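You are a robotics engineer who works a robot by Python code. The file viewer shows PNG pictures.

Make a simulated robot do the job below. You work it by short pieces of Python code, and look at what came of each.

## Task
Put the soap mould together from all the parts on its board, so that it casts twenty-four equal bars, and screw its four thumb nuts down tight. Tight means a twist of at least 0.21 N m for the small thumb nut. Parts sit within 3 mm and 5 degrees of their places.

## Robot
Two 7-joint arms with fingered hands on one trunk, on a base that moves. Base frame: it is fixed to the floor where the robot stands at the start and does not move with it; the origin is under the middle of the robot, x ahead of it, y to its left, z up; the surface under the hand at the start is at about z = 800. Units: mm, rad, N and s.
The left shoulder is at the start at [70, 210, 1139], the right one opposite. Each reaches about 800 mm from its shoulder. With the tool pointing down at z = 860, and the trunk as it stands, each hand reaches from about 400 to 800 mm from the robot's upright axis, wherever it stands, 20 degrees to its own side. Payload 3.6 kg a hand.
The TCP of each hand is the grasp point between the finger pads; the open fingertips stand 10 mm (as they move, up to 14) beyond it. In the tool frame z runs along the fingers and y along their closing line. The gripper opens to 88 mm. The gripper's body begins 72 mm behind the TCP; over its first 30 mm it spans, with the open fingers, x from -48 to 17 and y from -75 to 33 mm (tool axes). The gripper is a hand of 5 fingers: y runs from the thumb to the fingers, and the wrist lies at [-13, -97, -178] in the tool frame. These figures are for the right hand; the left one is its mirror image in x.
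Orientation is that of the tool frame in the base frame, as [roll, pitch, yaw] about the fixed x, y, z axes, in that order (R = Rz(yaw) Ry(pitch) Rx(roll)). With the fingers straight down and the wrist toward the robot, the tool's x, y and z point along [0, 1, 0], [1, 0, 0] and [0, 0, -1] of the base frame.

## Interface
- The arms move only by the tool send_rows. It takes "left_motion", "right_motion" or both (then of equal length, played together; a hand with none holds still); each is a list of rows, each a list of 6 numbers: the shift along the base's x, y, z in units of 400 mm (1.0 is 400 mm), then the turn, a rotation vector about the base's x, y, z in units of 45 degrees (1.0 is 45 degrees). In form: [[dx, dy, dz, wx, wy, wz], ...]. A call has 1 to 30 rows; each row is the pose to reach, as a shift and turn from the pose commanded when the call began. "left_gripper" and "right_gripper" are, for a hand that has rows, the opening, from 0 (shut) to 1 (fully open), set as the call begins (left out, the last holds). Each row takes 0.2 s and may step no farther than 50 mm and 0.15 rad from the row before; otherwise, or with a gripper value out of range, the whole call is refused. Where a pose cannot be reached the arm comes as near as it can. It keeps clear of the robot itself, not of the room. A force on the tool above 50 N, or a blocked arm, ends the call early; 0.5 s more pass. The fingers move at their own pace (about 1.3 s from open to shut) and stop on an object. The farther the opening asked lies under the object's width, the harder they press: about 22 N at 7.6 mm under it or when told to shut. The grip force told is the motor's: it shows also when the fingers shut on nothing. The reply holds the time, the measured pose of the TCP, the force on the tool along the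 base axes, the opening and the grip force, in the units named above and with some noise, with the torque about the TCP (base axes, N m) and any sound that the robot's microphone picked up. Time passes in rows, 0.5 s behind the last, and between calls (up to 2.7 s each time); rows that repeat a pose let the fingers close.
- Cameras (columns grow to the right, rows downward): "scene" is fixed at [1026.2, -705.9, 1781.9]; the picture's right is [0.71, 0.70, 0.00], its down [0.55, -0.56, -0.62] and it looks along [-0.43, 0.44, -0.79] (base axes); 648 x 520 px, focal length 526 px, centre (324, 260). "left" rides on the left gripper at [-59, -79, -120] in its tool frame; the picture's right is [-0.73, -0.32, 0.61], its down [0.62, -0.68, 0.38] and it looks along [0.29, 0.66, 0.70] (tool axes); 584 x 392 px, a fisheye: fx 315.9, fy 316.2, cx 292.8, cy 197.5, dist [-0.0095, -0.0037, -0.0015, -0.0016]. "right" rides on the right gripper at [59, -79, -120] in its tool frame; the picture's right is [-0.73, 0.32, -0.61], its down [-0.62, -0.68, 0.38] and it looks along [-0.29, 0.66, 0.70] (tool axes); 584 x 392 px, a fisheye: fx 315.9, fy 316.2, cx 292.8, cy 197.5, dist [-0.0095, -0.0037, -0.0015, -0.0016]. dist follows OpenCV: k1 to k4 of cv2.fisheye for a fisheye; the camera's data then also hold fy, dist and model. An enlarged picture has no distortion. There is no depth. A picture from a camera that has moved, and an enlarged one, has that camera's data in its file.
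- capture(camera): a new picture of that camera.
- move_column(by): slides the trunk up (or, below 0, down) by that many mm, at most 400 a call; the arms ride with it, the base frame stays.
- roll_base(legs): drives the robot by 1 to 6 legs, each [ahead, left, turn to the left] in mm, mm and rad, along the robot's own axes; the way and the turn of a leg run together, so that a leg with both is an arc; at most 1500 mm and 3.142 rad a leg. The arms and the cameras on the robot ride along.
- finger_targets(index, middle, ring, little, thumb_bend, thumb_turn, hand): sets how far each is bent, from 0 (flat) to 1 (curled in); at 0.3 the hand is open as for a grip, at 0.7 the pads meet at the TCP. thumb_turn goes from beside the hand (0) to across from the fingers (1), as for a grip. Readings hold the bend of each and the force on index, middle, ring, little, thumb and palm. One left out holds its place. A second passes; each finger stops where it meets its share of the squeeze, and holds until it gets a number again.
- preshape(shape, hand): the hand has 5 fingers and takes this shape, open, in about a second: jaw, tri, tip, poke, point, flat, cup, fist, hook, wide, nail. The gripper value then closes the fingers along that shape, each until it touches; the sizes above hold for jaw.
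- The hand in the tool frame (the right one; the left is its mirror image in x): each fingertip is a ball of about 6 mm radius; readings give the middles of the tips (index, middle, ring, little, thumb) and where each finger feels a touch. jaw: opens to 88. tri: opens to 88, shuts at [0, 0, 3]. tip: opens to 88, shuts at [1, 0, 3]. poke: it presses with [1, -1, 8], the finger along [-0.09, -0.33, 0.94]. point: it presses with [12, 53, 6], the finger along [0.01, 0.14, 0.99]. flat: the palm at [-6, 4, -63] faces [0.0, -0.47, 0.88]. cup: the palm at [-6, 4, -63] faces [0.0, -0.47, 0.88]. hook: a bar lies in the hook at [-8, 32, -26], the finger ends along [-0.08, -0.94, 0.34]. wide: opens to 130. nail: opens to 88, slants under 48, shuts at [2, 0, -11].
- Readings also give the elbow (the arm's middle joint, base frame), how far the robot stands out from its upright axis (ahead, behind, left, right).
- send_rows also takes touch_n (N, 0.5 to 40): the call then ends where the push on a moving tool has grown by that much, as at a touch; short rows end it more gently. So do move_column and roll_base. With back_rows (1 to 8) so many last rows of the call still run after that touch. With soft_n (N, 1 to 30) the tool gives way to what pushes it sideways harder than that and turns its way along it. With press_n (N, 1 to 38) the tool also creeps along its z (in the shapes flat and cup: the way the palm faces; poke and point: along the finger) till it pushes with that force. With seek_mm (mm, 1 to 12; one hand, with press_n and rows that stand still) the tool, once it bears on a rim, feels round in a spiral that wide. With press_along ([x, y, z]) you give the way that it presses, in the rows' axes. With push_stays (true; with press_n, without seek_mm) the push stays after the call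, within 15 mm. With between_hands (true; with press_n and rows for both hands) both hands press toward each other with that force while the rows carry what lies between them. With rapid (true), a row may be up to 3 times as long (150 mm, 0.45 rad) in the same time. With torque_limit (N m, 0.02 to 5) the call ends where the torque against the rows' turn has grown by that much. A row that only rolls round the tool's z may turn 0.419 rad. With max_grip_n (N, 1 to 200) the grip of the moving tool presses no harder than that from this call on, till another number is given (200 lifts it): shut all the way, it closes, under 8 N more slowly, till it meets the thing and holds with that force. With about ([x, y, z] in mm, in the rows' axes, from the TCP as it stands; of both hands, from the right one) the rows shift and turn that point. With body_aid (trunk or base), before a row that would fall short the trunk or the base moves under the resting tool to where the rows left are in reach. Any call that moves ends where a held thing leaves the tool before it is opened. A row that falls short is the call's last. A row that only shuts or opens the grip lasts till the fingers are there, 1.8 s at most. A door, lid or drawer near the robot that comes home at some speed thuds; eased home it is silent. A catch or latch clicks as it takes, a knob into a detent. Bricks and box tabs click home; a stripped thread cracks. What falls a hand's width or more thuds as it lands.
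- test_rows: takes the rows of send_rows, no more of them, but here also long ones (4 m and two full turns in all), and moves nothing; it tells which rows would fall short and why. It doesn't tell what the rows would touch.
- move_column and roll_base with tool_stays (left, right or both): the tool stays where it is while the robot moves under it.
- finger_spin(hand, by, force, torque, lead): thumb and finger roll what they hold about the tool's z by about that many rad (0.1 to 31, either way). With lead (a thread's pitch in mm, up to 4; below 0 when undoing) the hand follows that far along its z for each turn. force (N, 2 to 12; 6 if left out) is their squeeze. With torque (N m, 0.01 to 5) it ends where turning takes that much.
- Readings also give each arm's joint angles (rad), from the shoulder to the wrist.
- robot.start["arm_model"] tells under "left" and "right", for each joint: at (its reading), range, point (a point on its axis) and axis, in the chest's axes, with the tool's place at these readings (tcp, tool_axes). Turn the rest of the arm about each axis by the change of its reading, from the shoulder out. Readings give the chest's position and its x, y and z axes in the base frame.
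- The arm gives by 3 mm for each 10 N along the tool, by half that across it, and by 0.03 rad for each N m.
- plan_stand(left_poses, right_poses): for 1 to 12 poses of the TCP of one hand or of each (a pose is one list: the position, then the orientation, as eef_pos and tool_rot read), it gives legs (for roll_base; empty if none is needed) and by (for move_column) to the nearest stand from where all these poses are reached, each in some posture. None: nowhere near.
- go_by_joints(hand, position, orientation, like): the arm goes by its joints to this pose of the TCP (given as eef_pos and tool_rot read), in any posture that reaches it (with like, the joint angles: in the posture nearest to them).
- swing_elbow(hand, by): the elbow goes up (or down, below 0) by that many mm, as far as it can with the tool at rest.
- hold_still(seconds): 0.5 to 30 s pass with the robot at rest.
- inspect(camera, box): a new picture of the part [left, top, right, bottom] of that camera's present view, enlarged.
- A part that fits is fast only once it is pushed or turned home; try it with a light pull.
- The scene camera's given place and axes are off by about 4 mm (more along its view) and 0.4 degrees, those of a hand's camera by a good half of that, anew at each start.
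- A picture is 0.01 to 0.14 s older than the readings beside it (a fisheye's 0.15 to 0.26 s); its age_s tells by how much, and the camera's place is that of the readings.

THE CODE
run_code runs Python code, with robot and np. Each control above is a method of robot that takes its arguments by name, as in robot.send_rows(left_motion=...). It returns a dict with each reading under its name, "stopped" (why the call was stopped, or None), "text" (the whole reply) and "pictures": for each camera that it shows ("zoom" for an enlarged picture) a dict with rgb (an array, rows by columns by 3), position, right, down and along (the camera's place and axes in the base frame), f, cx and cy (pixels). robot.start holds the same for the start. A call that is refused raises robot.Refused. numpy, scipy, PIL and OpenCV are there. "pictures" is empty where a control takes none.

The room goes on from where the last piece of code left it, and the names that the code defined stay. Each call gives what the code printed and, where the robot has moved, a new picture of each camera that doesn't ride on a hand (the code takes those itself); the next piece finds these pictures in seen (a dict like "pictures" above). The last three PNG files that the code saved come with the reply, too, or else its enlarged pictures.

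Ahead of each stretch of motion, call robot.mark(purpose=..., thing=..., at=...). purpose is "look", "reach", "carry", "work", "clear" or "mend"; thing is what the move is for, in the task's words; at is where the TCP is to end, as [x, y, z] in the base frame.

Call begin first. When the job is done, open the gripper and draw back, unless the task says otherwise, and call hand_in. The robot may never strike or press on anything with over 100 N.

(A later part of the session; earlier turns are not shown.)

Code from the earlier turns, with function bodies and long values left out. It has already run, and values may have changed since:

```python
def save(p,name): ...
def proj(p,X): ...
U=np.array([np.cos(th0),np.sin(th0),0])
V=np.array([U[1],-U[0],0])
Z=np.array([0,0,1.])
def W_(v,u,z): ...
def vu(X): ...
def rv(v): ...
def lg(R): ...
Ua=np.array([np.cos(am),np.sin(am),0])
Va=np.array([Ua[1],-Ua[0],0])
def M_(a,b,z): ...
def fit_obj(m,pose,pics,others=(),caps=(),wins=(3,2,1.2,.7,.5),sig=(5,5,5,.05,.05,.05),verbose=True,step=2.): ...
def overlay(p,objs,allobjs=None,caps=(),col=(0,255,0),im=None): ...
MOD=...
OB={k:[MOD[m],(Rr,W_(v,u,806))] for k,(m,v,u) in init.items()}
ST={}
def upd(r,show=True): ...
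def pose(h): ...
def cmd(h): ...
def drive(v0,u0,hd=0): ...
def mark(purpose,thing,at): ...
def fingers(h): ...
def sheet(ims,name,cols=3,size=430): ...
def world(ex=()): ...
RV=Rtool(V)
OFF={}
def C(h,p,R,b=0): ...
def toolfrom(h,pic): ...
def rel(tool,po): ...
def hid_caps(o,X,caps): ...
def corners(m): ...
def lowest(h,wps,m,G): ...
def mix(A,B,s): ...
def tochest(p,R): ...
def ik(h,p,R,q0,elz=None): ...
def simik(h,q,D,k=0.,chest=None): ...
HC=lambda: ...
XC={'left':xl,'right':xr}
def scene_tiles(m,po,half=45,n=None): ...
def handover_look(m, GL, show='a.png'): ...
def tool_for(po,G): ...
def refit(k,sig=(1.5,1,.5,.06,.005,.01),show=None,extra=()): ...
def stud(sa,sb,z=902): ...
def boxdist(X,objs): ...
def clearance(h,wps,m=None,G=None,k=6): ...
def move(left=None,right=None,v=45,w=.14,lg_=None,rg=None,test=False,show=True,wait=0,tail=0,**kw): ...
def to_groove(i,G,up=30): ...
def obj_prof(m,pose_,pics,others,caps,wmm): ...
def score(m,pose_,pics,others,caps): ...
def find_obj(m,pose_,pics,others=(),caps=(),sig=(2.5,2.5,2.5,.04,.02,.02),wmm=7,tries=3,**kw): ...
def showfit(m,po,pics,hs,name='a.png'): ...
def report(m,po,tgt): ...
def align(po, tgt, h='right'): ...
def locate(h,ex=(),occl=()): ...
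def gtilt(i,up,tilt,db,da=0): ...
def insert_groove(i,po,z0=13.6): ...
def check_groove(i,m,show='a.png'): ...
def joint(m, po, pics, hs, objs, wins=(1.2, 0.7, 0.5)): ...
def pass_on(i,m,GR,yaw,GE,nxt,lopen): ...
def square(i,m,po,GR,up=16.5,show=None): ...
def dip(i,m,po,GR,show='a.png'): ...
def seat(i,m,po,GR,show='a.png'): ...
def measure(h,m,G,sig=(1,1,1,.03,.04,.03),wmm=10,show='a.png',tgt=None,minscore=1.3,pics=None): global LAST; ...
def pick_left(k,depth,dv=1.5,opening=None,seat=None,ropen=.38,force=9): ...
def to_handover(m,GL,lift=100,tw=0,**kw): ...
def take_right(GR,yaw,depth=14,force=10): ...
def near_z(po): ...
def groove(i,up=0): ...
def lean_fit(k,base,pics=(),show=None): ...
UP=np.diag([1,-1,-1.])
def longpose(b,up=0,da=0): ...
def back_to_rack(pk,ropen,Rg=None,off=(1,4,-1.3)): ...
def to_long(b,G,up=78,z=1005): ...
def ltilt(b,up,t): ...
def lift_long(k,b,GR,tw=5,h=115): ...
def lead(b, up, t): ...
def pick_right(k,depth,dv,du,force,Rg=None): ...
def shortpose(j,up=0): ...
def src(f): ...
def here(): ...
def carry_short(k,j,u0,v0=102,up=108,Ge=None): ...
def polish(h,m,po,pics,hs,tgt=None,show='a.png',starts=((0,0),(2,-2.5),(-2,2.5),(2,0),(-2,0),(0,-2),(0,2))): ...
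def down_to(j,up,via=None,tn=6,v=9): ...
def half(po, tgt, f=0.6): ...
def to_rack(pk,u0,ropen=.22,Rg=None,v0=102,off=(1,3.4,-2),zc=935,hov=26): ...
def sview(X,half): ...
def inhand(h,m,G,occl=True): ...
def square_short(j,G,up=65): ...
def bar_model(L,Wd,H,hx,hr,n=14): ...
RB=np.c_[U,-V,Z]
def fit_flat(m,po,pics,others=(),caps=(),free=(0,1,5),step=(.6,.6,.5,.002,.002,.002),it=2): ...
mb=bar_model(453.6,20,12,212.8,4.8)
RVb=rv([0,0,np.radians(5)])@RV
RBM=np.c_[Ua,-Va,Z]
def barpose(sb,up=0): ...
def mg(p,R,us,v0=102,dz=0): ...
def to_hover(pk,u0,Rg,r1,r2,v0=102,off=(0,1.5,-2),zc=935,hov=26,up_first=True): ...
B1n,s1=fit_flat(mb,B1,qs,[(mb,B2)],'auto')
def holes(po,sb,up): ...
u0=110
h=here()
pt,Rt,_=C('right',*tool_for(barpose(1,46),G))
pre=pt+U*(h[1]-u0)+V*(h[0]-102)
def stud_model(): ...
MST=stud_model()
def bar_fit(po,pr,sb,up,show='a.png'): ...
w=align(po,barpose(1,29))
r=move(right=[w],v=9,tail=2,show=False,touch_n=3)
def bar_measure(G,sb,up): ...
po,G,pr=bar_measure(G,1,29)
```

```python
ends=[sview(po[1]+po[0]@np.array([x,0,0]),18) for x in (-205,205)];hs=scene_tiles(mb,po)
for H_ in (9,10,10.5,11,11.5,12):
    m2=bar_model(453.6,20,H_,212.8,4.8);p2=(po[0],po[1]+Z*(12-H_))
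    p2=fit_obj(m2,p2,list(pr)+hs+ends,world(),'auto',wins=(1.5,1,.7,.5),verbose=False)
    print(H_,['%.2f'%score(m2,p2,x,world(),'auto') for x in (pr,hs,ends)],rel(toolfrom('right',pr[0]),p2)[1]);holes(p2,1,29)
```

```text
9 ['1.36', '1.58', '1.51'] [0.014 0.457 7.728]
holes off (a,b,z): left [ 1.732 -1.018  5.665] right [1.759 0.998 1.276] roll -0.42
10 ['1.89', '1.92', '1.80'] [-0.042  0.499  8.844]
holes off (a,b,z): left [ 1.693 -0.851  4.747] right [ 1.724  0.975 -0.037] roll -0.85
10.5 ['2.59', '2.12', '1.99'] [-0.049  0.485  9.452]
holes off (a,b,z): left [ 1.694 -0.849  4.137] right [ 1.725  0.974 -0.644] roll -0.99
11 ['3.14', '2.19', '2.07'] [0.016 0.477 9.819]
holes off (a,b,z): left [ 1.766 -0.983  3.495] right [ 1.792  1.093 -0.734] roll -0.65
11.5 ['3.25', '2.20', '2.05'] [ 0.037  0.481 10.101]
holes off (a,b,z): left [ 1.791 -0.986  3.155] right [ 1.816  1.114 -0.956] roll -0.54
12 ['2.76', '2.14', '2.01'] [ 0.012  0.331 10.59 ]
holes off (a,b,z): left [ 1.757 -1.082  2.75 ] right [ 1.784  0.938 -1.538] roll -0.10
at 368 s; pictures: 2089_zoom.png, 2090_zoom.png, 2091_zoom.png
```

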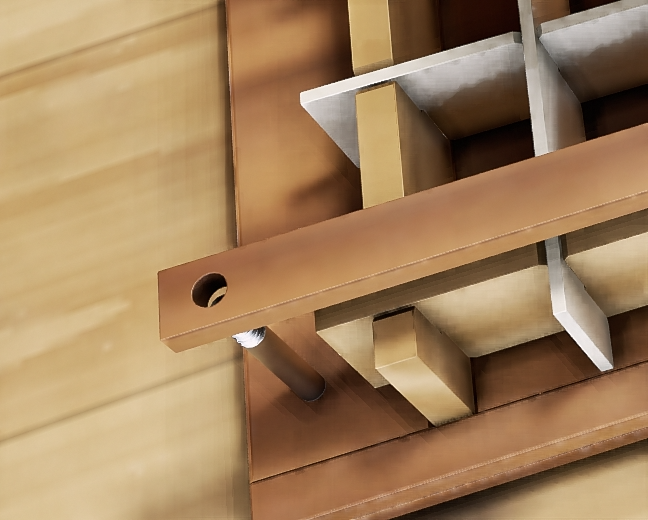

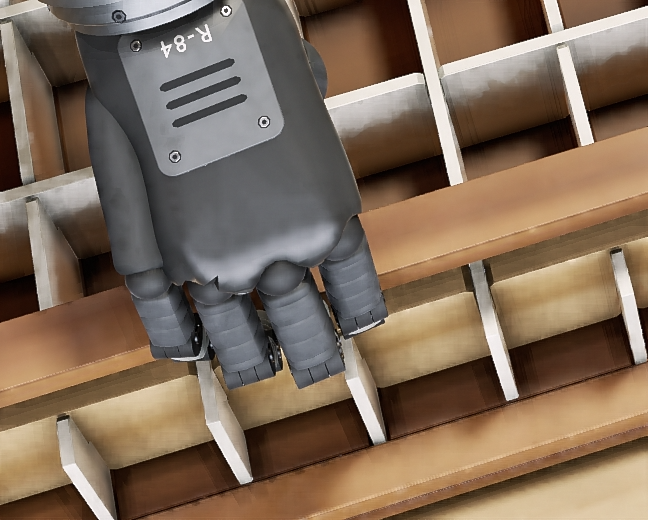

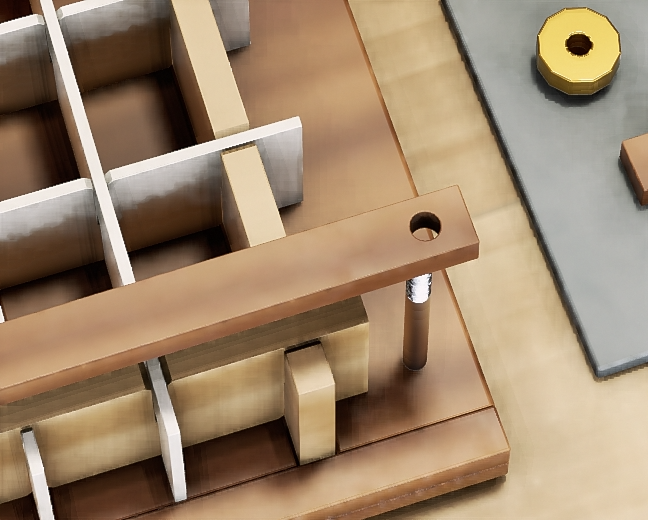

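```python
mb=bar_model(453.6,20,11.4,212.8,4.8);MOD['bar']=mb;OB['bar1']=[mb,(B1n[0],B1n[1]+Z*.4)]
def barpose(sb,up=0): return RBM,M_(.1,97.3*sb,878.5+up)
po=(po[0],po[1]+Z*.5)
def bar_step(po,sb,up0,ups,f=.65,fp=.4,v=5,tn=3):
    t=barpose(sb,up0);d=po[1]-t[1];dz=Z*(d@Z);w_=lg(po[0]@t[0].T)
    w_=Z*(w_@Z)*f+Va*(w_@Va)*fp+Ua*(w_@Ua)*fp;p2=(rv(w_)@t[0],t[1]+(d-dz)*f+dz)
    w=[align(p2,barpose(sb,u_))+((1,) if i<len(ups)-1 else ()) for i,u_ in enumerate(ups)]
    r=move(right=w,v=v,tail=1,show=False,touch_n=tn);print(r['stopped'],ST['right_force'],ST['right_wrist_torque']);fingers('right');return r
r=bar_step(po,1,29,[28,17],v=3)
po,G,pr=bar_measure((G[0],G[1]-[0,0,.5]),1,17)
```

```text
None [0.5, 0.1, -1.4] [-0.01, -0.04, 0.06]
right [[5.1, 13.8, 2.9], [-8.8, 12.8, 1.7], [-23.1, 13.1, -0.6], [-36.5, 11.6, -10.5], [0.1, -13.9, 2.0]] [4.6, 2.6, 1.2, 0.0, 8.1, 0.0] [0.63, 0.64, 0.65, 0.67, 0.62, 1.0]
cam n 2166 med 0.09 [-0.03, 0.21, -2.34] [-0.26, -0.27, 0.18]
scores [2.33, 2.33] fit n 1135 med 0.05 d [-0.0, 0.0, 0.0] [0.0, 0.0, 0.0]
joint [-0.165  0.115 -0.025] [ 0.015 -0.002  0.009] score 2.39 2.25 | tool vu [ 863.476 -236.651  904.979] off [ 0.672  1.56  -1.244] | in hand [-0.724  0.716 10.544] [ 0.782 -0.561  5.81 ]
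dx 0.0 scores 2.26 2.38 2.19 in hand [-0.673  0.738 10.555] [ 0.838 -0.567  5.811]
holes off (a,b,z): left [-0.258  0.124 -0.433] right [-0.256 -0.566 -1.692] roll -0.47
at 369 s; pictures: scene, a.png
```

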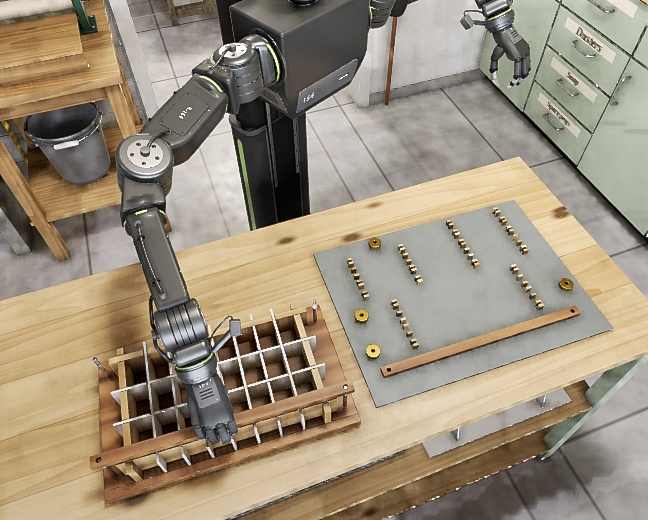

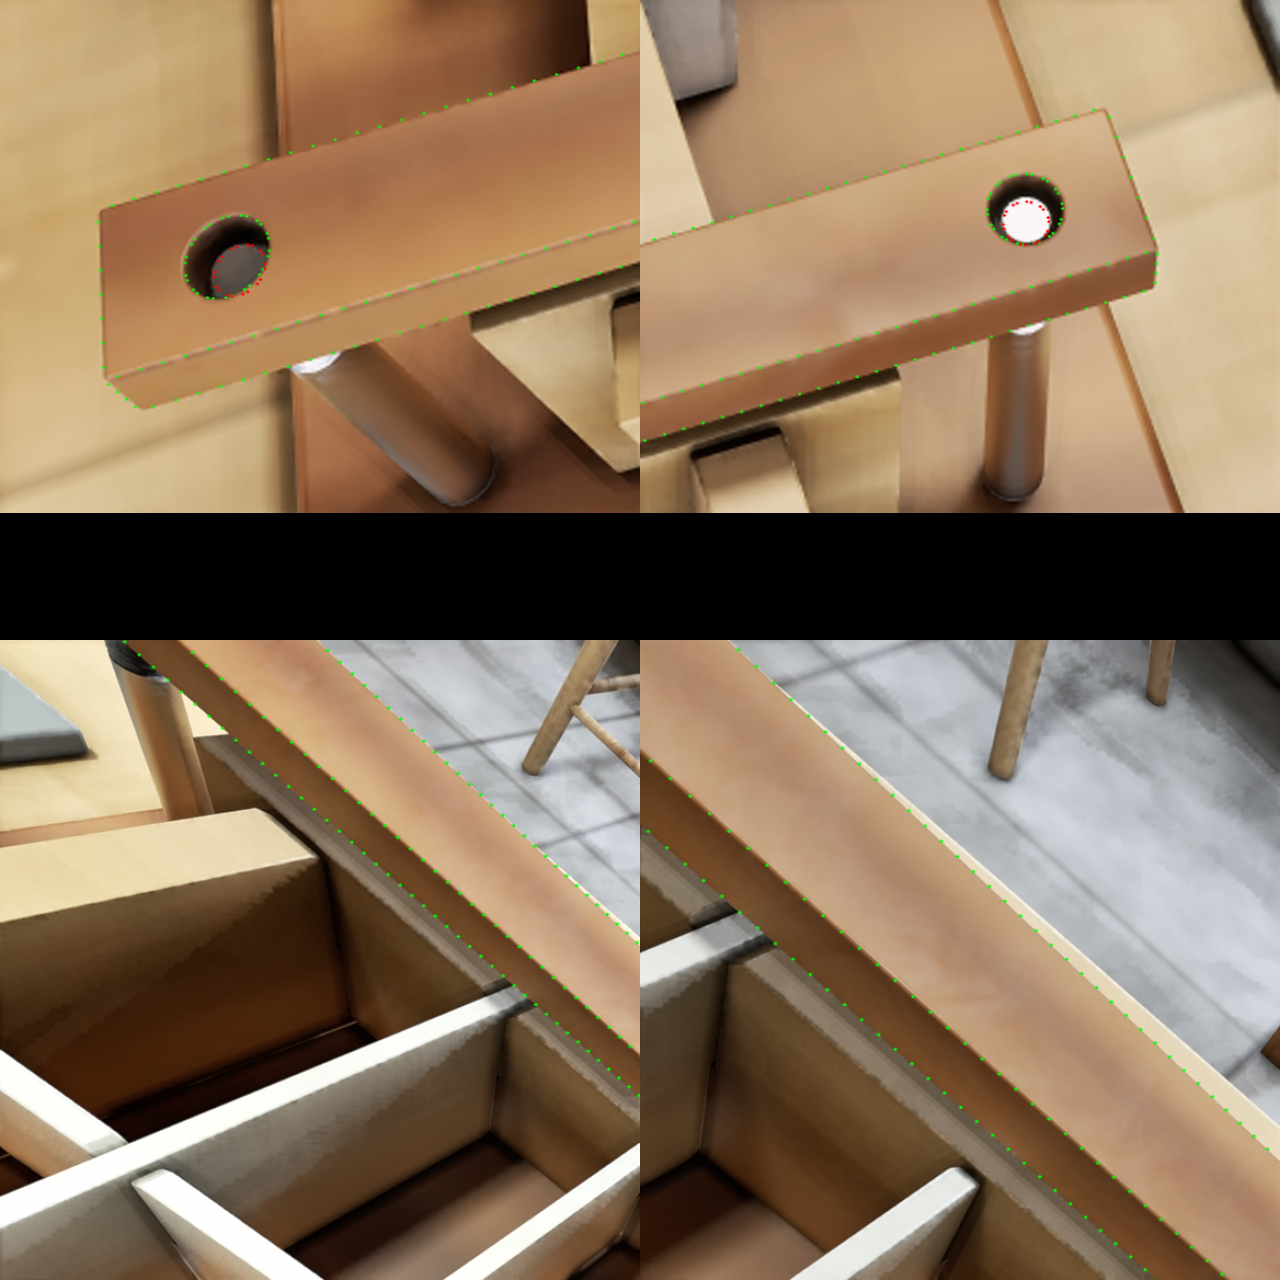

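```python
r=bar_step(po,1,17,[-1],f=.3,fp=.2,v=5,tn=3)
po,G,pr=bar_measure(G,1,0)
```

```text
stopped in row 7 (right hand): the force on the tool changed by as much as was asked; the commanded pose now lies on the row's line, as far along as the tool got [0.5, 0.0, 1.4] [0.03, 0.0, -0.01]
right [[5.1, 13.8, 2.9], [-8.6, 14.1, 2.1], [-23.1, 13.1, -0.6], [-36.5, 11.6, -10.5], [-0.5, -14.2, 2.6]] [2.7, 1.4, 0.7, 0.0, 4.1, 0.0] [0.62, 0.64, 0.65, 0.67, 0.63, 1.0]
cam n 1760 med 0.08 [-0.71, 1.2, -2.84] [-0.18, -0.39, 0.18]
scores [2.25, 2.25] fit n 1062 med 0.05 d [-0.0, -0.0, -0.0] [0.0, 0.0, 0.0]
joint [-0.15   0.074 -0.009] [ 0.006 -0.014  0.022] score 2.06 2.51 | tool vu [ 864.346 -235.987  889.499] off [ 1.658  1.33  -2.601] | in hand [-0.843  0.027 10.272] [ 1.208 -0.185  5.609]
dx 0.5 scores 2.51 2.07 1.68 in hand [-0.752  0.067 10.267] [ 1.154 -0.199  5.605]
holes off (a,b,z): left [ 0.201 -0.44   1.128] right [0.202 0.294 0.334] roll 0.09
at 372 s; pictures: scene, a.png
```

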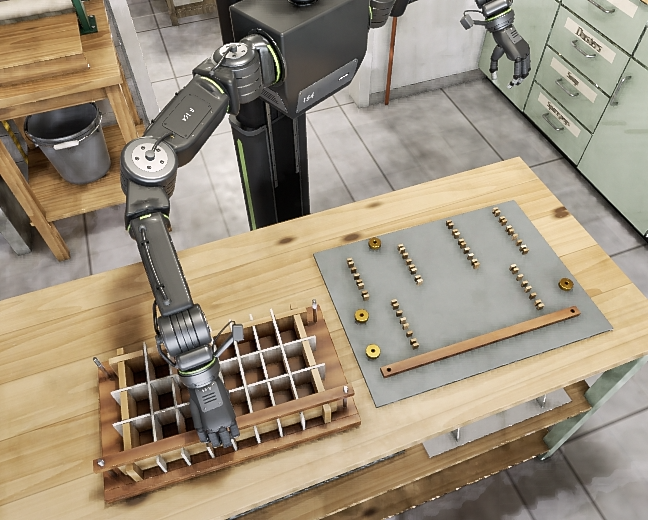

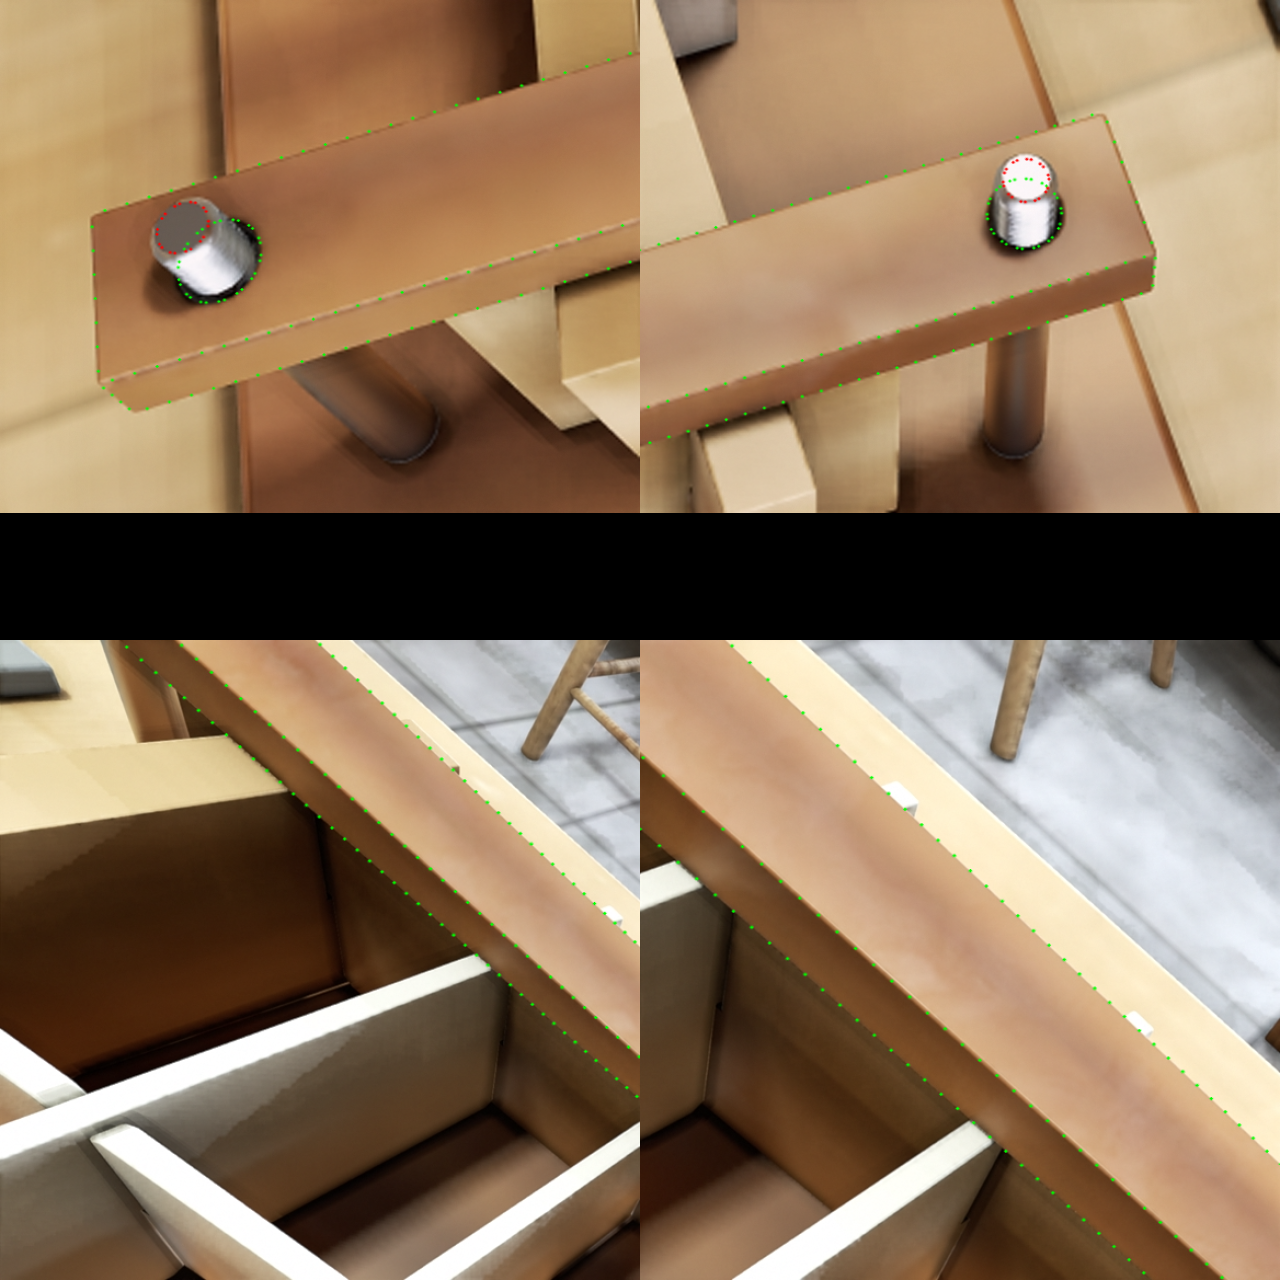

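```python
OB['bar2']=[mb,barpose(1,0.2)]
pk=B1n[1]+Z*11.3+U*1.5
mark('reach','clamp bar',pk)
TR,pr=to_hover(pk,178,RVb,.36,None,off=(1.5,2,-2.5),zc=930)
q=sview(M_(0,97,890),100);sheet([overlay(q,[tuple(OB['bar2'])],world(),'auto')],'a.png',1,900)
```

```text
[8, 8, 9, 12, 18, 29, 35, 36, 34, 40, 104]
14 rows: ['every row is in reach']
None [1.571, 0.508, -1.77, 1.133, 1.038, -1.086, 1.206]
t 378.3 stop None
 l vu [ 332.396  626.331 1060.5  ] F [-0.1, -0.2, -0.6] T [0.0, 0.0, 0.0] w 33.0 g 0.1
 r vu [826.874 300.401 930.   ] F [0.5, -0.6, 0.0] T [-0.01, 0.0, 0.01] w 31.0 g 0.1
[172.1, 111.8, 0.001] [103.548 177.188   0.   ]
t 380.7 stop None
 l vu [ 332.263  625.928 1060.7  ] F [-0.6, 0.2, 0.2] T [0.03, 0.0, 0.0] w 33.0 g 0.0
 r vu [823.215 296.547 845.   ] F [-1.5, -0.4, 0.5] T [-0.01, -0.02, -0.03] w 31.0 g 0.1
right [[4.7, 21.4, 3.5], [-8.7, 21.2, 2.9], [-23.2, 22.0, 0.6], [-35.8, 24.6, -10.0], [-0.2, -23.2, 3.2]] [0.0, 0.0, 0.0, 0.0, 0.0, 0.0] [0.55, 0.56, 0.56, 0.56, 0.55, 1.0]
cam n 461 med 0.02 [-1.2, 4.36, -4.75] [-0.67, -1.18, 0.16]
right true vu [824.442 300.159 841.993] off [ 2.719  2.676 -3.007] [-0.583 -1.067  0.159]
at 381 s; pictures: scene, a.png
```

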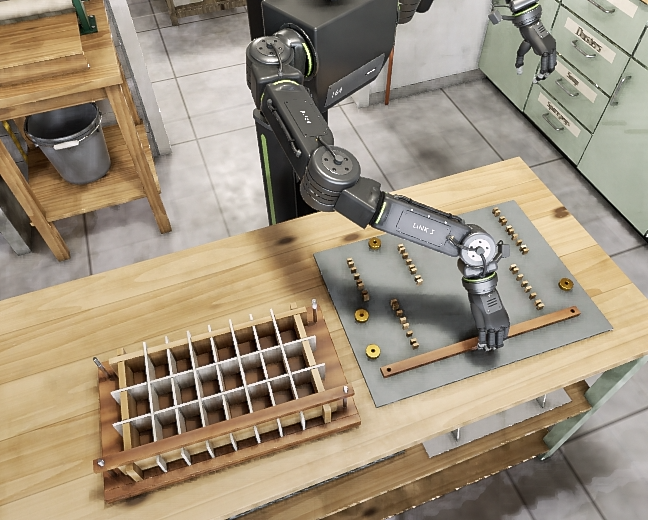

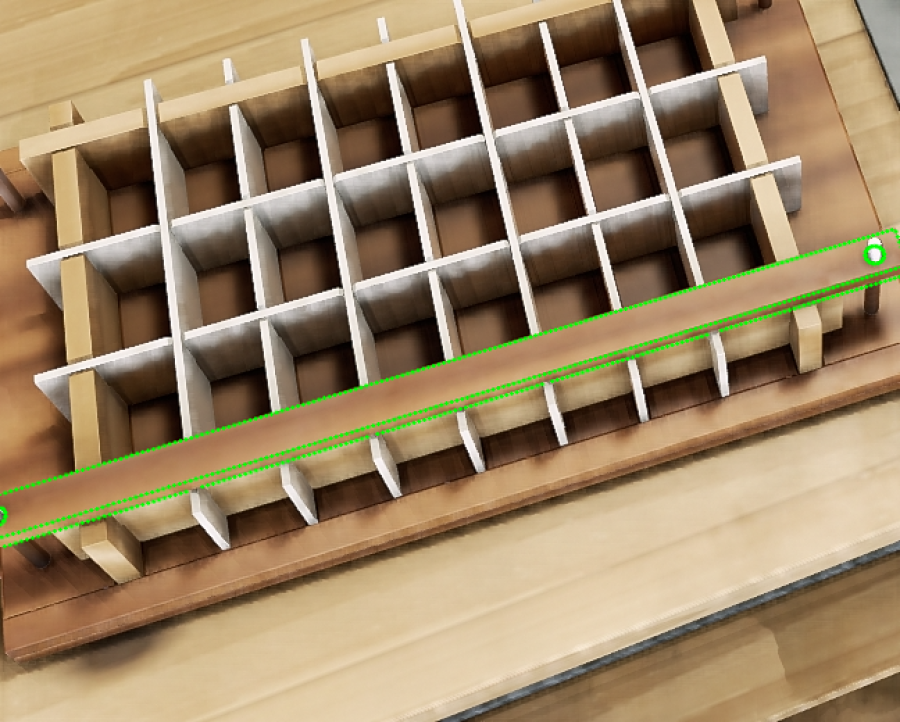

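```python
OFF['right']=(np.array([2.,2.4,-2.9]),rv(np.radians([.1,.2,.2])));XC['right']=np.array([0,0,-2.,0,0,0])
r=move(right=[C('right',pk+Z*15,RVb,5),C('right',pk,RVb)],v=7,show=False,touch_n=5);print(r['stopped'],ST['right_force'],ST['right_finger forces'],vu(pose('right')[0]))
assert not r['stopped']
r=upd(robot.send_rows(right_motion=[[0]*6]*2,right_gripper=.17,max_grip_n=10));fingers('right')
qs=[sview(W_(826,u_,812),24) for u_ in (105,230,370,495)]
B1m,s1=fit_flat(mb,OB['bar1'][1],qs,(),'auto');print(vu(B1m[1]),np.degrees(lg(B1m[0]@RB.T)),s1)
p,R=pose('right');print(rel((p+OFF['right'][0],R),B1m)[1])
assert ST['right_finger forces'][4]>5 and abs(np.degrees(lg(B1m[0]@RB.T))[2])<2
GB=G;OB.pop('bar1');OFF['right']=(np.array([1.,1,-2.3]),np.eye(3))
pt,Rt,_=C('right',*tool_for(barpose(-1,50),GB));p,R=cmd('right')
w=[(p+Z*10,R,4),(np.r_[p[:2],pt[2]+8],R,22),(pt+Z*3+U*40,Rt,20),(pt,Rt)];print(clearance('right',w,mb,GB,k=8))
assert move(right=w,test=True)
mark('carry','clamp bar onto its studs',tool_for(barpose(-1),GB)[0])
r=move(right=w,v=34,tail=1);fingers('right')
po,G,pr=bar_measure(GB,-1,50)
```

```text
None [0.0, 0.7, -0.3] [0.0, 0.1, 0.1, 0.0, 0.1, 0.1] [827.689 295.663 820.9  ]
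t 384.4 stop None
 l vu [ 332.218  626.017 1060.7  ] F [0.1, -0.6, 0.6] T [0.03, -0.01, -0.03] w 33.0 g 0.1
 r vu [827.734 295.573 820.8  ] F [0.1, 0.8, -0.4] T [-0.03, 0.02, -0.01] w 16.4 g 7.3
right [[4.6, 13.6, 3.0], [-11.1, 12.6, 3.1], [-23.0, 10.8, 1.2], [-36.2, 10.0, -10.1], [1.0, -15.4, 2.0]] [5.0, 1.1, 1.7, 0.0, 7.7, 0.0] [0.63, 0.64, 0.66, 0.68, 0.61, 1.0]
[824.722 299.258 806.1  ] [0.    0.    0.035] 0.19691461324691772
[ 0.973 -3.664 11.795]
[71, 71, 71, 71, 71, 71, 71, 71, 71, 73, 78, 82, 82, 85, 89, 90, 88, 83, 60, 59, 55, 36, 32, 32, 32, 31, 30, 30, 30, 30, 29]
17 rows: ['every row is in reach']
t 390.6 stop None
 l vu [ 332.848  624.095 1060.4  ] F [-0.4, -0.6, 0.1] T [0.0, 0.02, -0.06] w 33.0 g 0.1
 r vu [ 668.915 -234.095  940.6  ] F [0.5, -0.2, 0.0] T [0.0, 0.02, 0.01] w 15.8 g 4.7
right [[4.6, 13.6, 3.0], [-8.5, 13.1, 2.9], [-22.6, 11.4, -0.7], [-36.3, 9.2, -9.4], [-0.1, -14.8, 1.3]] [3.6, 1.6, 0.5, 0.1, 5.5, 0.0] [0.63, 0.63, 0.66, 0.68, 0.62, 1.0]
cam n 3458 med 0.13 [-0.32, 0.85, -2.18] [-0.09, -0.11, 0.16]
scores [1.16, 2.59, 2.59] fit n 1197 med 0.05 d [-0.0, -0.0, -0.0] [-0.0, -0.0, 0.0]
joint [ 0.05  -0.061  0.044] [0.018 0.007 0.03 ] score 2.45 2.81 | tool vu [ 668.618 -232.943  937.778] off [-0.491  0.763 -3.287] | in hand [ 1.625 -1.495 13.308] [4.725 5.606 3.037]
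dx 0.0 scores 2.81 2.43 2.37 in hand [ 1.642 -1.466 13.314] [4.683 5.591 3.037]
holes off (a,b,z): left [ -0.031 -13.682  18.146] right [  2.842   7.917 -26.252] roll 3.67
at 391 s; pictures: scene, a.png
```

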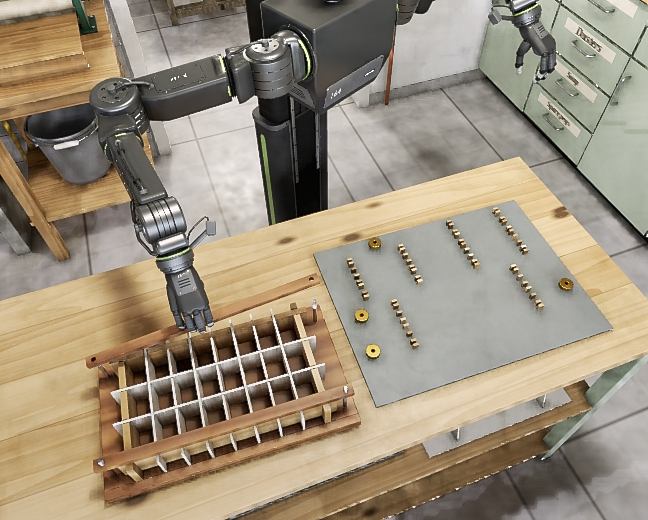

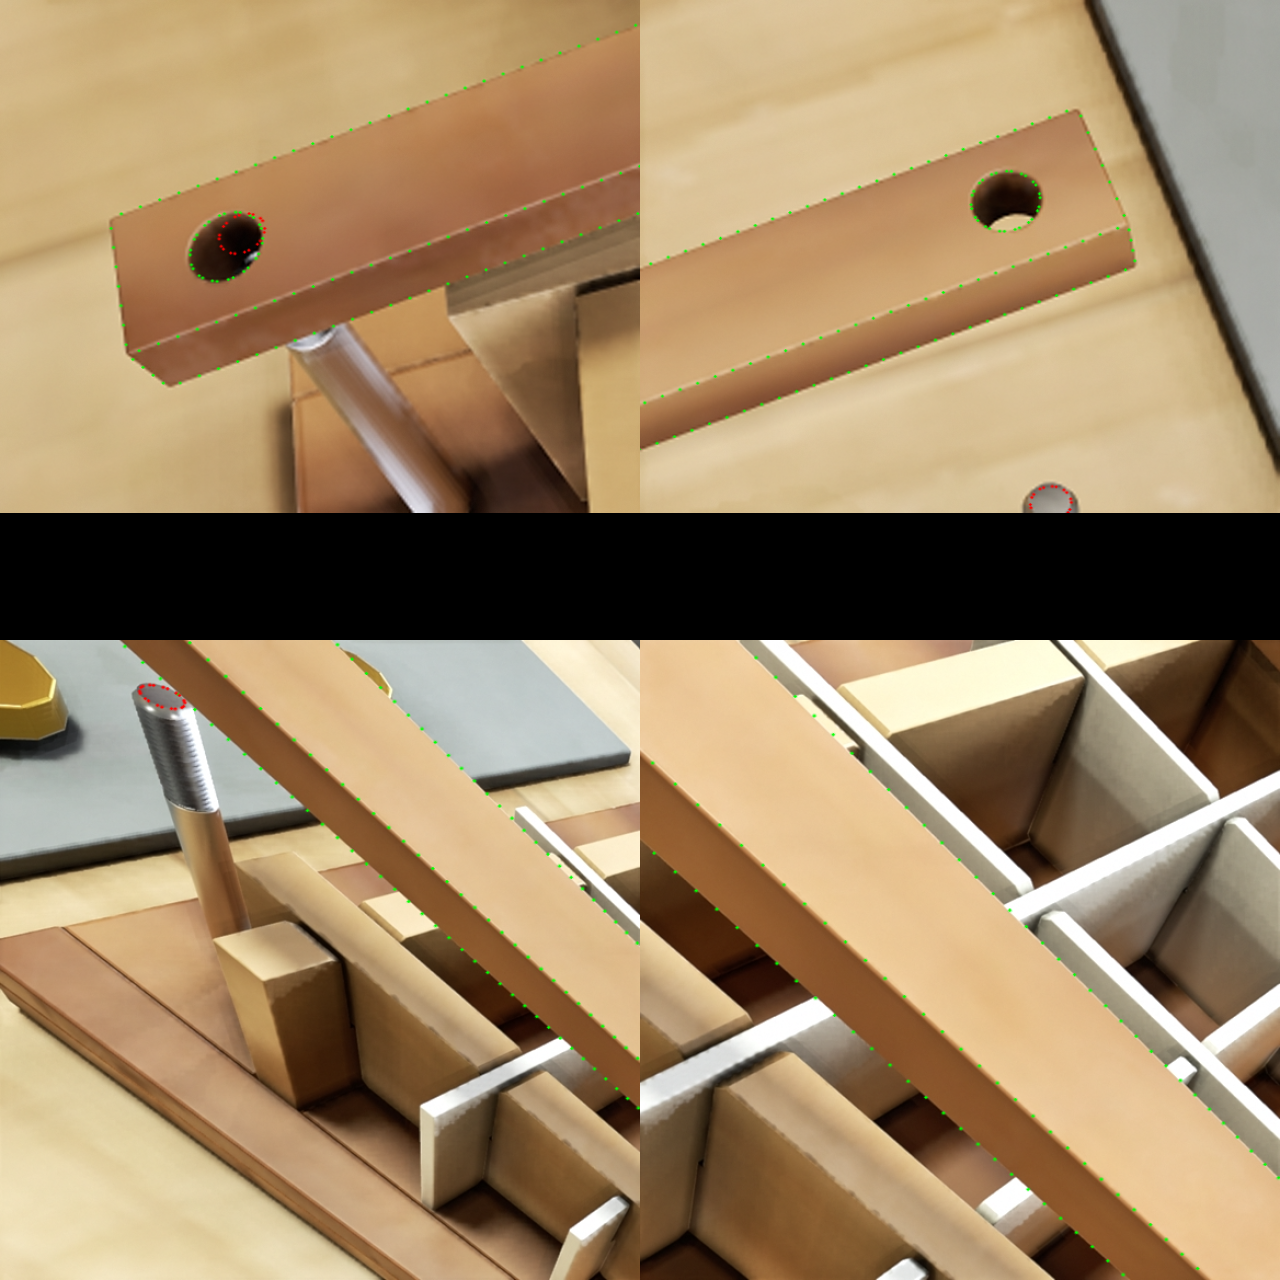

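```python
mark('mend','clamp bar levelled over its studs',tool_for(barpose(-1,32),G)[0])
t=barpose(-1,32);w_=lg(po[0]@t[0].T)
mid=(rv(Z*(w_@Z)*.9+(w_-Z*(w_@Z))*.55)@t[0],po[1]-Z*2)
w=[align(po,mid)+(2,),align(po,t)]
r=move(right=w,v=5,w=.02,tail=2,show=False,touch_n=3);print(r['stopped'],ST['right_force'],ST['right_finger_force'],ST['right_width']);fingers('right')
po,G,pr=bar_measure(G,-1,32)
```

```text
stopped in row 11 (right hand): the held thing left the tool; the commanded pose is now the measured one [-0.8, -0.4, -0.4] 0.0 13.2
right [[4.6, 13.6, 3.0], [-8.2, 12.8, 4.3], [-21.8, 14.1, -0.4], [-35.6, 15.8, -9.7], [0.1, -13.4, 2.8]] [0.0, 0.1, 0.0, 0.1, 0.0, 0.0] [0.63, 0.63, 0.63, 0.63, 0.64, 1.0]
cam n 2993 med 0.14 [-0.87, 0.37, -3.79] [-0.11, -0.21, 0.14]
scores [1.93, 1.93] fit n 935 med 0.04 d [-0.0, -0.0, 0.0] [0.0, 0.01, 0.0]
joint [-0.001  0.032  0.012] [-0.003  0.003  0.008] score 2.15 1.58 | tool vu [ 670.318 -232.607  924.156] off [ 0.722 -0.5   -2.044] | in hand [ 1.045  0.634 16.069] [4.897 5.57  0.423]
dx 3.0 scores 1.59 2.16 2.02 in hand [ 3.789  0.703 15.845] [4.778 5.563 0.435]
holes off (a,b,z): left [ 2.319 -7.427 -1.935] right [ 2.739 11.449 -2.802] roll 0.14
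at 393 s; pictures: scene, a.png
```

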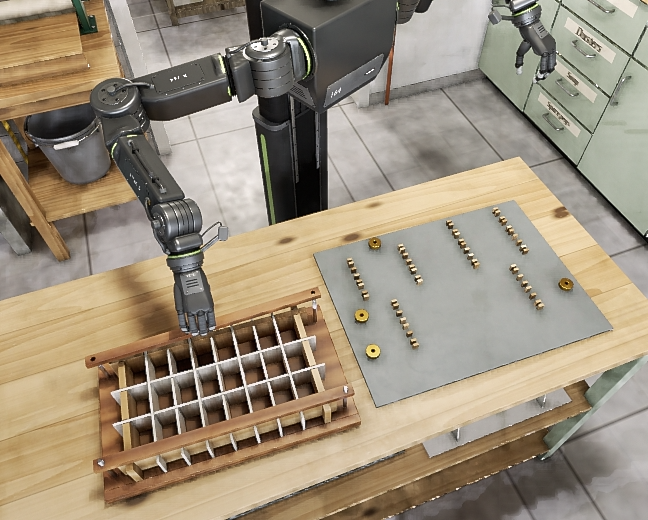

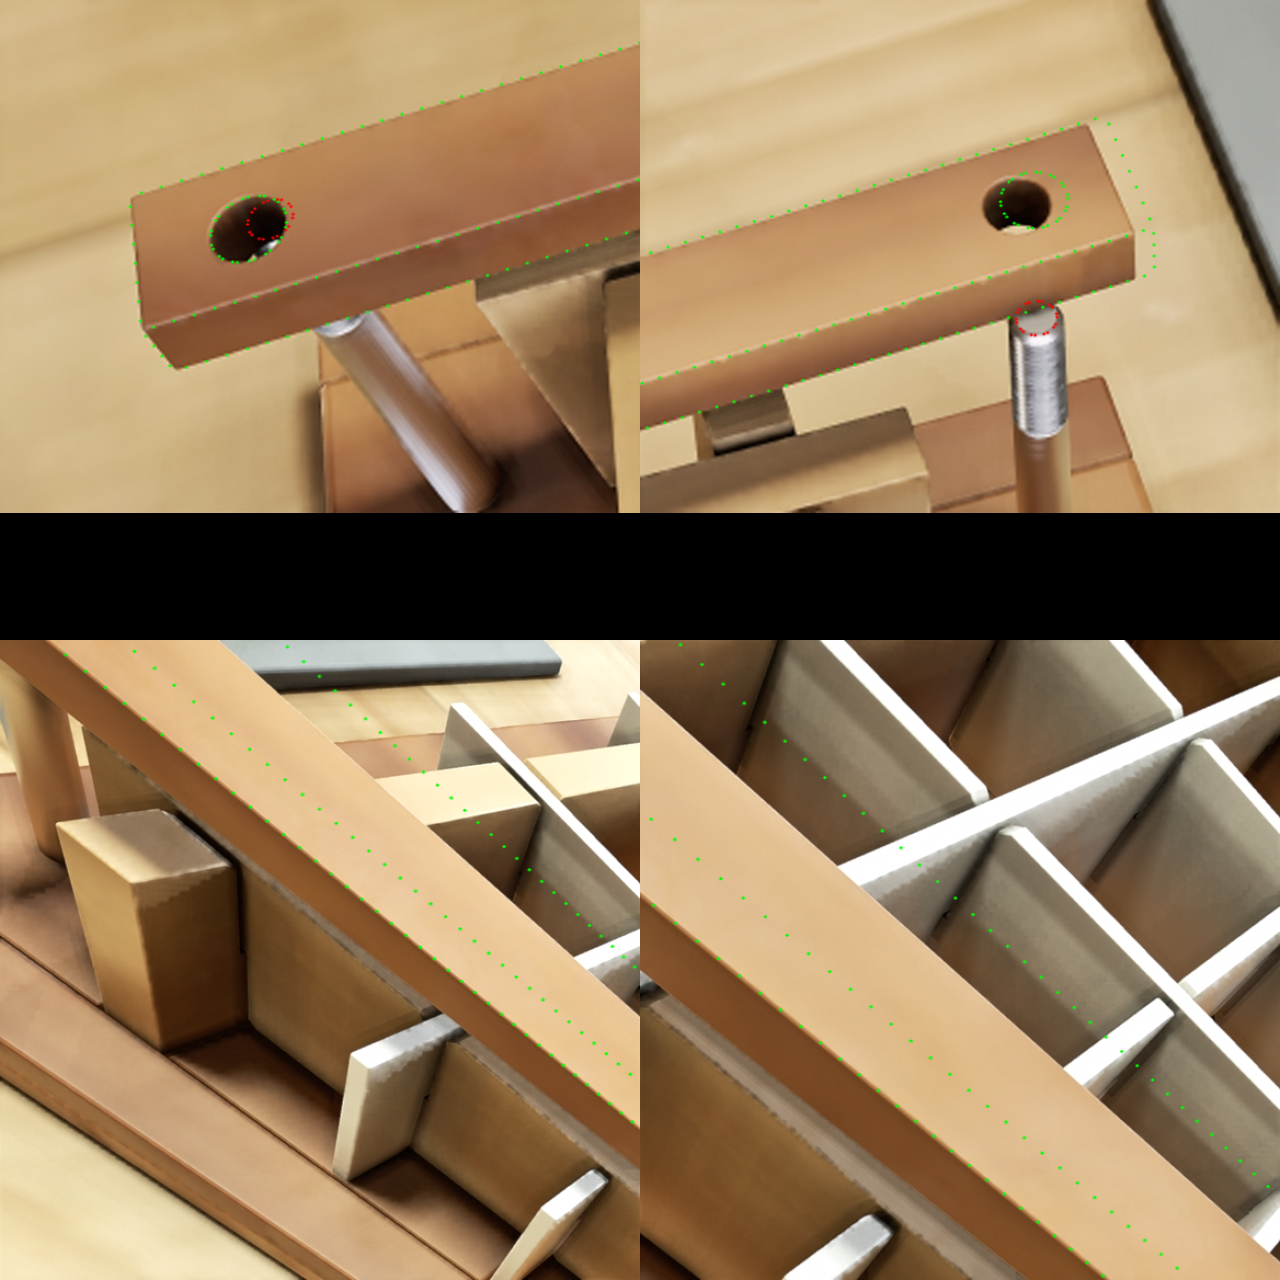

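```python
r=robot.capture(camera='scene');print(r['text'][:200])
q1=sview(M_(0,-97,890),130);q2=sview(stud(1,-1,890),25);q3=sview(stud(-1,-1,890),25)
hp=robot.capture(camera='right')['pictures']['right']
save(q1,'a.png');sheet([q3['rgb'],q2['rgb']],'b.png',2,648);save(hp,'c.png')
```

```text
taken
at 393 s; pictures: a.png, b.png, c.png
```

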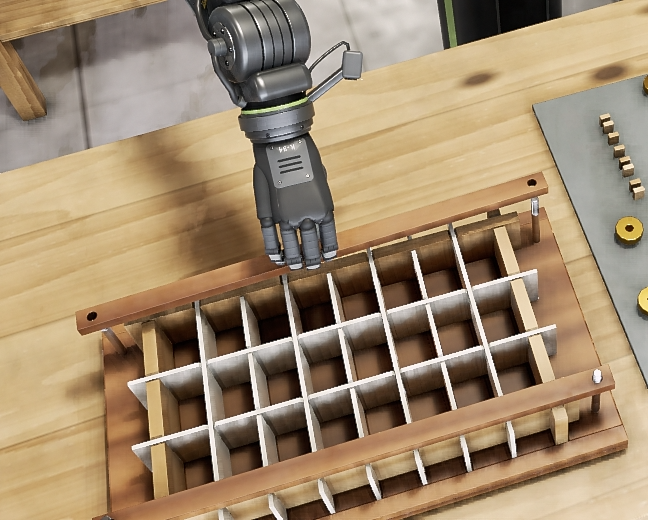

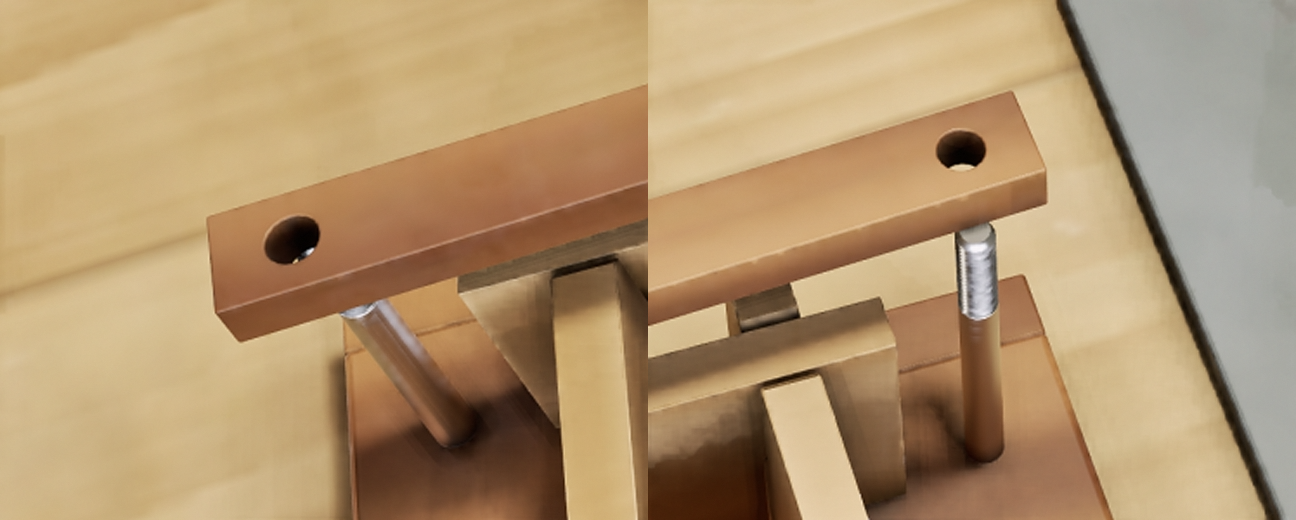

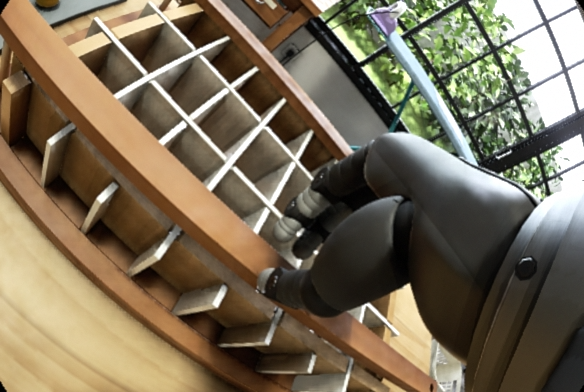

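```python
TR,pr=locate('right')
t=barpose(-1,24);p0=(rv([0,0,np.radians(2.7)])@t[0],t[1]-Va*2)
ends=[sview(p0[1]+p0[0]@np.array([x,0,0]),20) for x in (-205,205)];hs=scene_tiles(mb,p0)
p1=find_obj(mb,p0,list(pr)+hs+ends,world(),'auto',sig=(3,3,3,.05,.03,.03),wmm=12)
po,G=bar_fit(p1,pr,-1,24)
fingers('right');print(vu(TR[0]),np.degrees(lg(TR[1]@RV.T)))
```

```text
cam n 3205 med 0.14 [-0.83, 0.41, -3.81] [-0.11, -0.21, 0.14]
right true vu [ 670.349 -232.586  924.126] off [ 0.759 -0.496 -2.074] [-0.115 -0.217  0.247]
scores [2.56, 2.56] fit n 1621 med 0.05 d [0.0, 0.0, 0.0] [0.0, 0.0, 0.0]
dx 0.0 scores 2.81 2.39 2.56 in hand [ 2.708 -3.482 21.371] [4.762 5.559 0.438]
holes off (a,b,z): left [  0.534 -11.008   0.313] right [ 0.951  7.806 -0.545] roll 0.12
right [[4.6, 13.6, 3.0], [-8.2, 12.8, 4.3], [-21.8, 14.1, -0.4], [-35.6, 15.8, -9.7], [0.1, -13.4, 2.8]] [0.0, 0.1, 0.0, 0.1, 0.0, 0.0] [0.63, 0.63, 0.63, 0.63, 0.64, 1.0]
[ 670.349 -232.586  924.126] [-6.928 -1.782  1.761]
at 393 s; pictures: a.png
```

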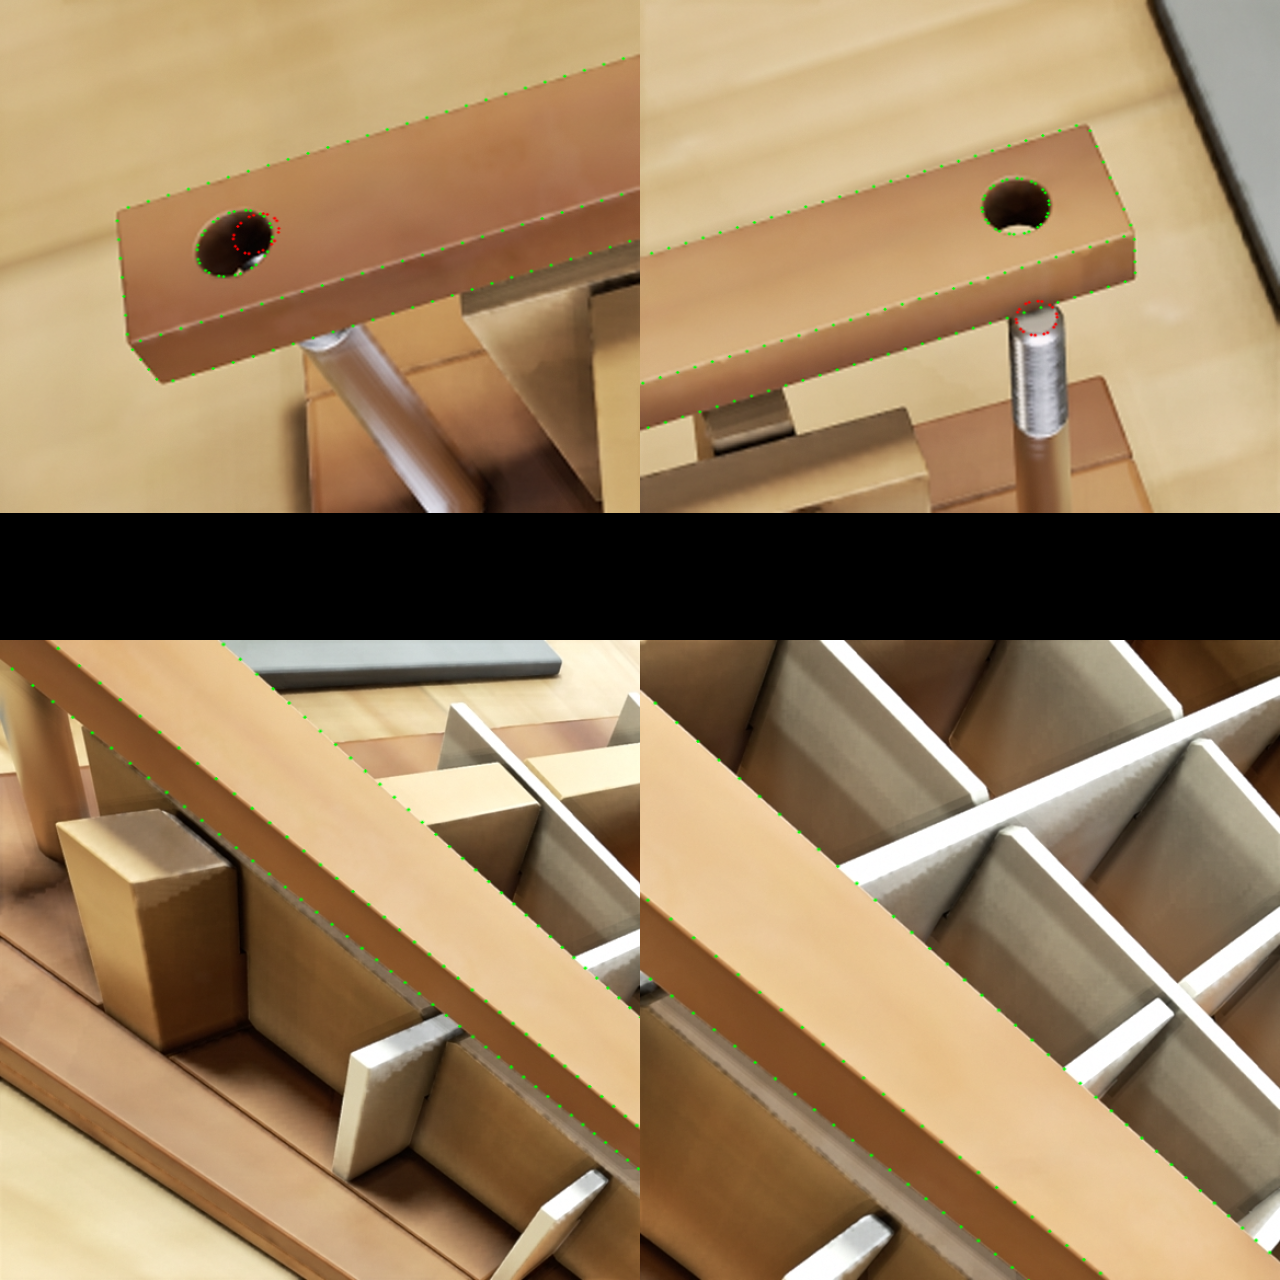

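```python
Gd=(rv([0,0,np.radians(4.2)])@UP,np.array([-1.,-1.0,9.0]))
print(np.degrees(lg(Gd[0]@UP)))
pt,Rt=tool_for(po,Gd);print(vu(pt),np.degrees(lg(Rt@RV.T)))
p,R=cmd('right');c=C('right',pt,Rt)
mark('mend','clamp bar, new grip',pt)
w=[(p+Z*3,R,1),(c[0]+Z*13,c[1],2),c]
r=move(right=w,v=4,w=.05,rg=.38,tail=1,show=False);print(r['stopped'],ST['right_force']);fingers('right')
TR,pr=locate('right');po,G=bar_fit(po,pr,-1,24)
```

```text
[0.  0.  4.2]
[ 669.507 -230.915  911.384] [0.159 0.053 5.524]
None [-2.0, -0.1, -0.3]
right [[5.8, 23.0, 3.4], [-10.4, 22.0, 4.1], [-23.2, 22.4, -0.5], [-35.3, 24.9, -10.1], [0.0, -23.1, 3.4]] [0.1, 0.1, 0.0, 0.1, 0.0, 0.1] [0.55, 0.55, 0.55, 0.55, 0.56, 1.0]
cam n 2758 med 0.15 [0.5, -0.3, -1.75] [0.04, -0.05, 0.12]
right true vu [ 669.083 -231.549  913.642] off [ 0.096 -0.872  0.184] [ 0.103 -0.211  0.437]
dx 0.0 scores 2.91 2.45 2.51 in hand [-0.457 -0.468 11.103] [ 0.452 -0.159  4.396]
holes off (a,b,z): left [  0.532 -10.96    0.531] right [ 0.948  7.819 -0.456] roll 0.67
at 395 s; pictures: scene, a.png
```

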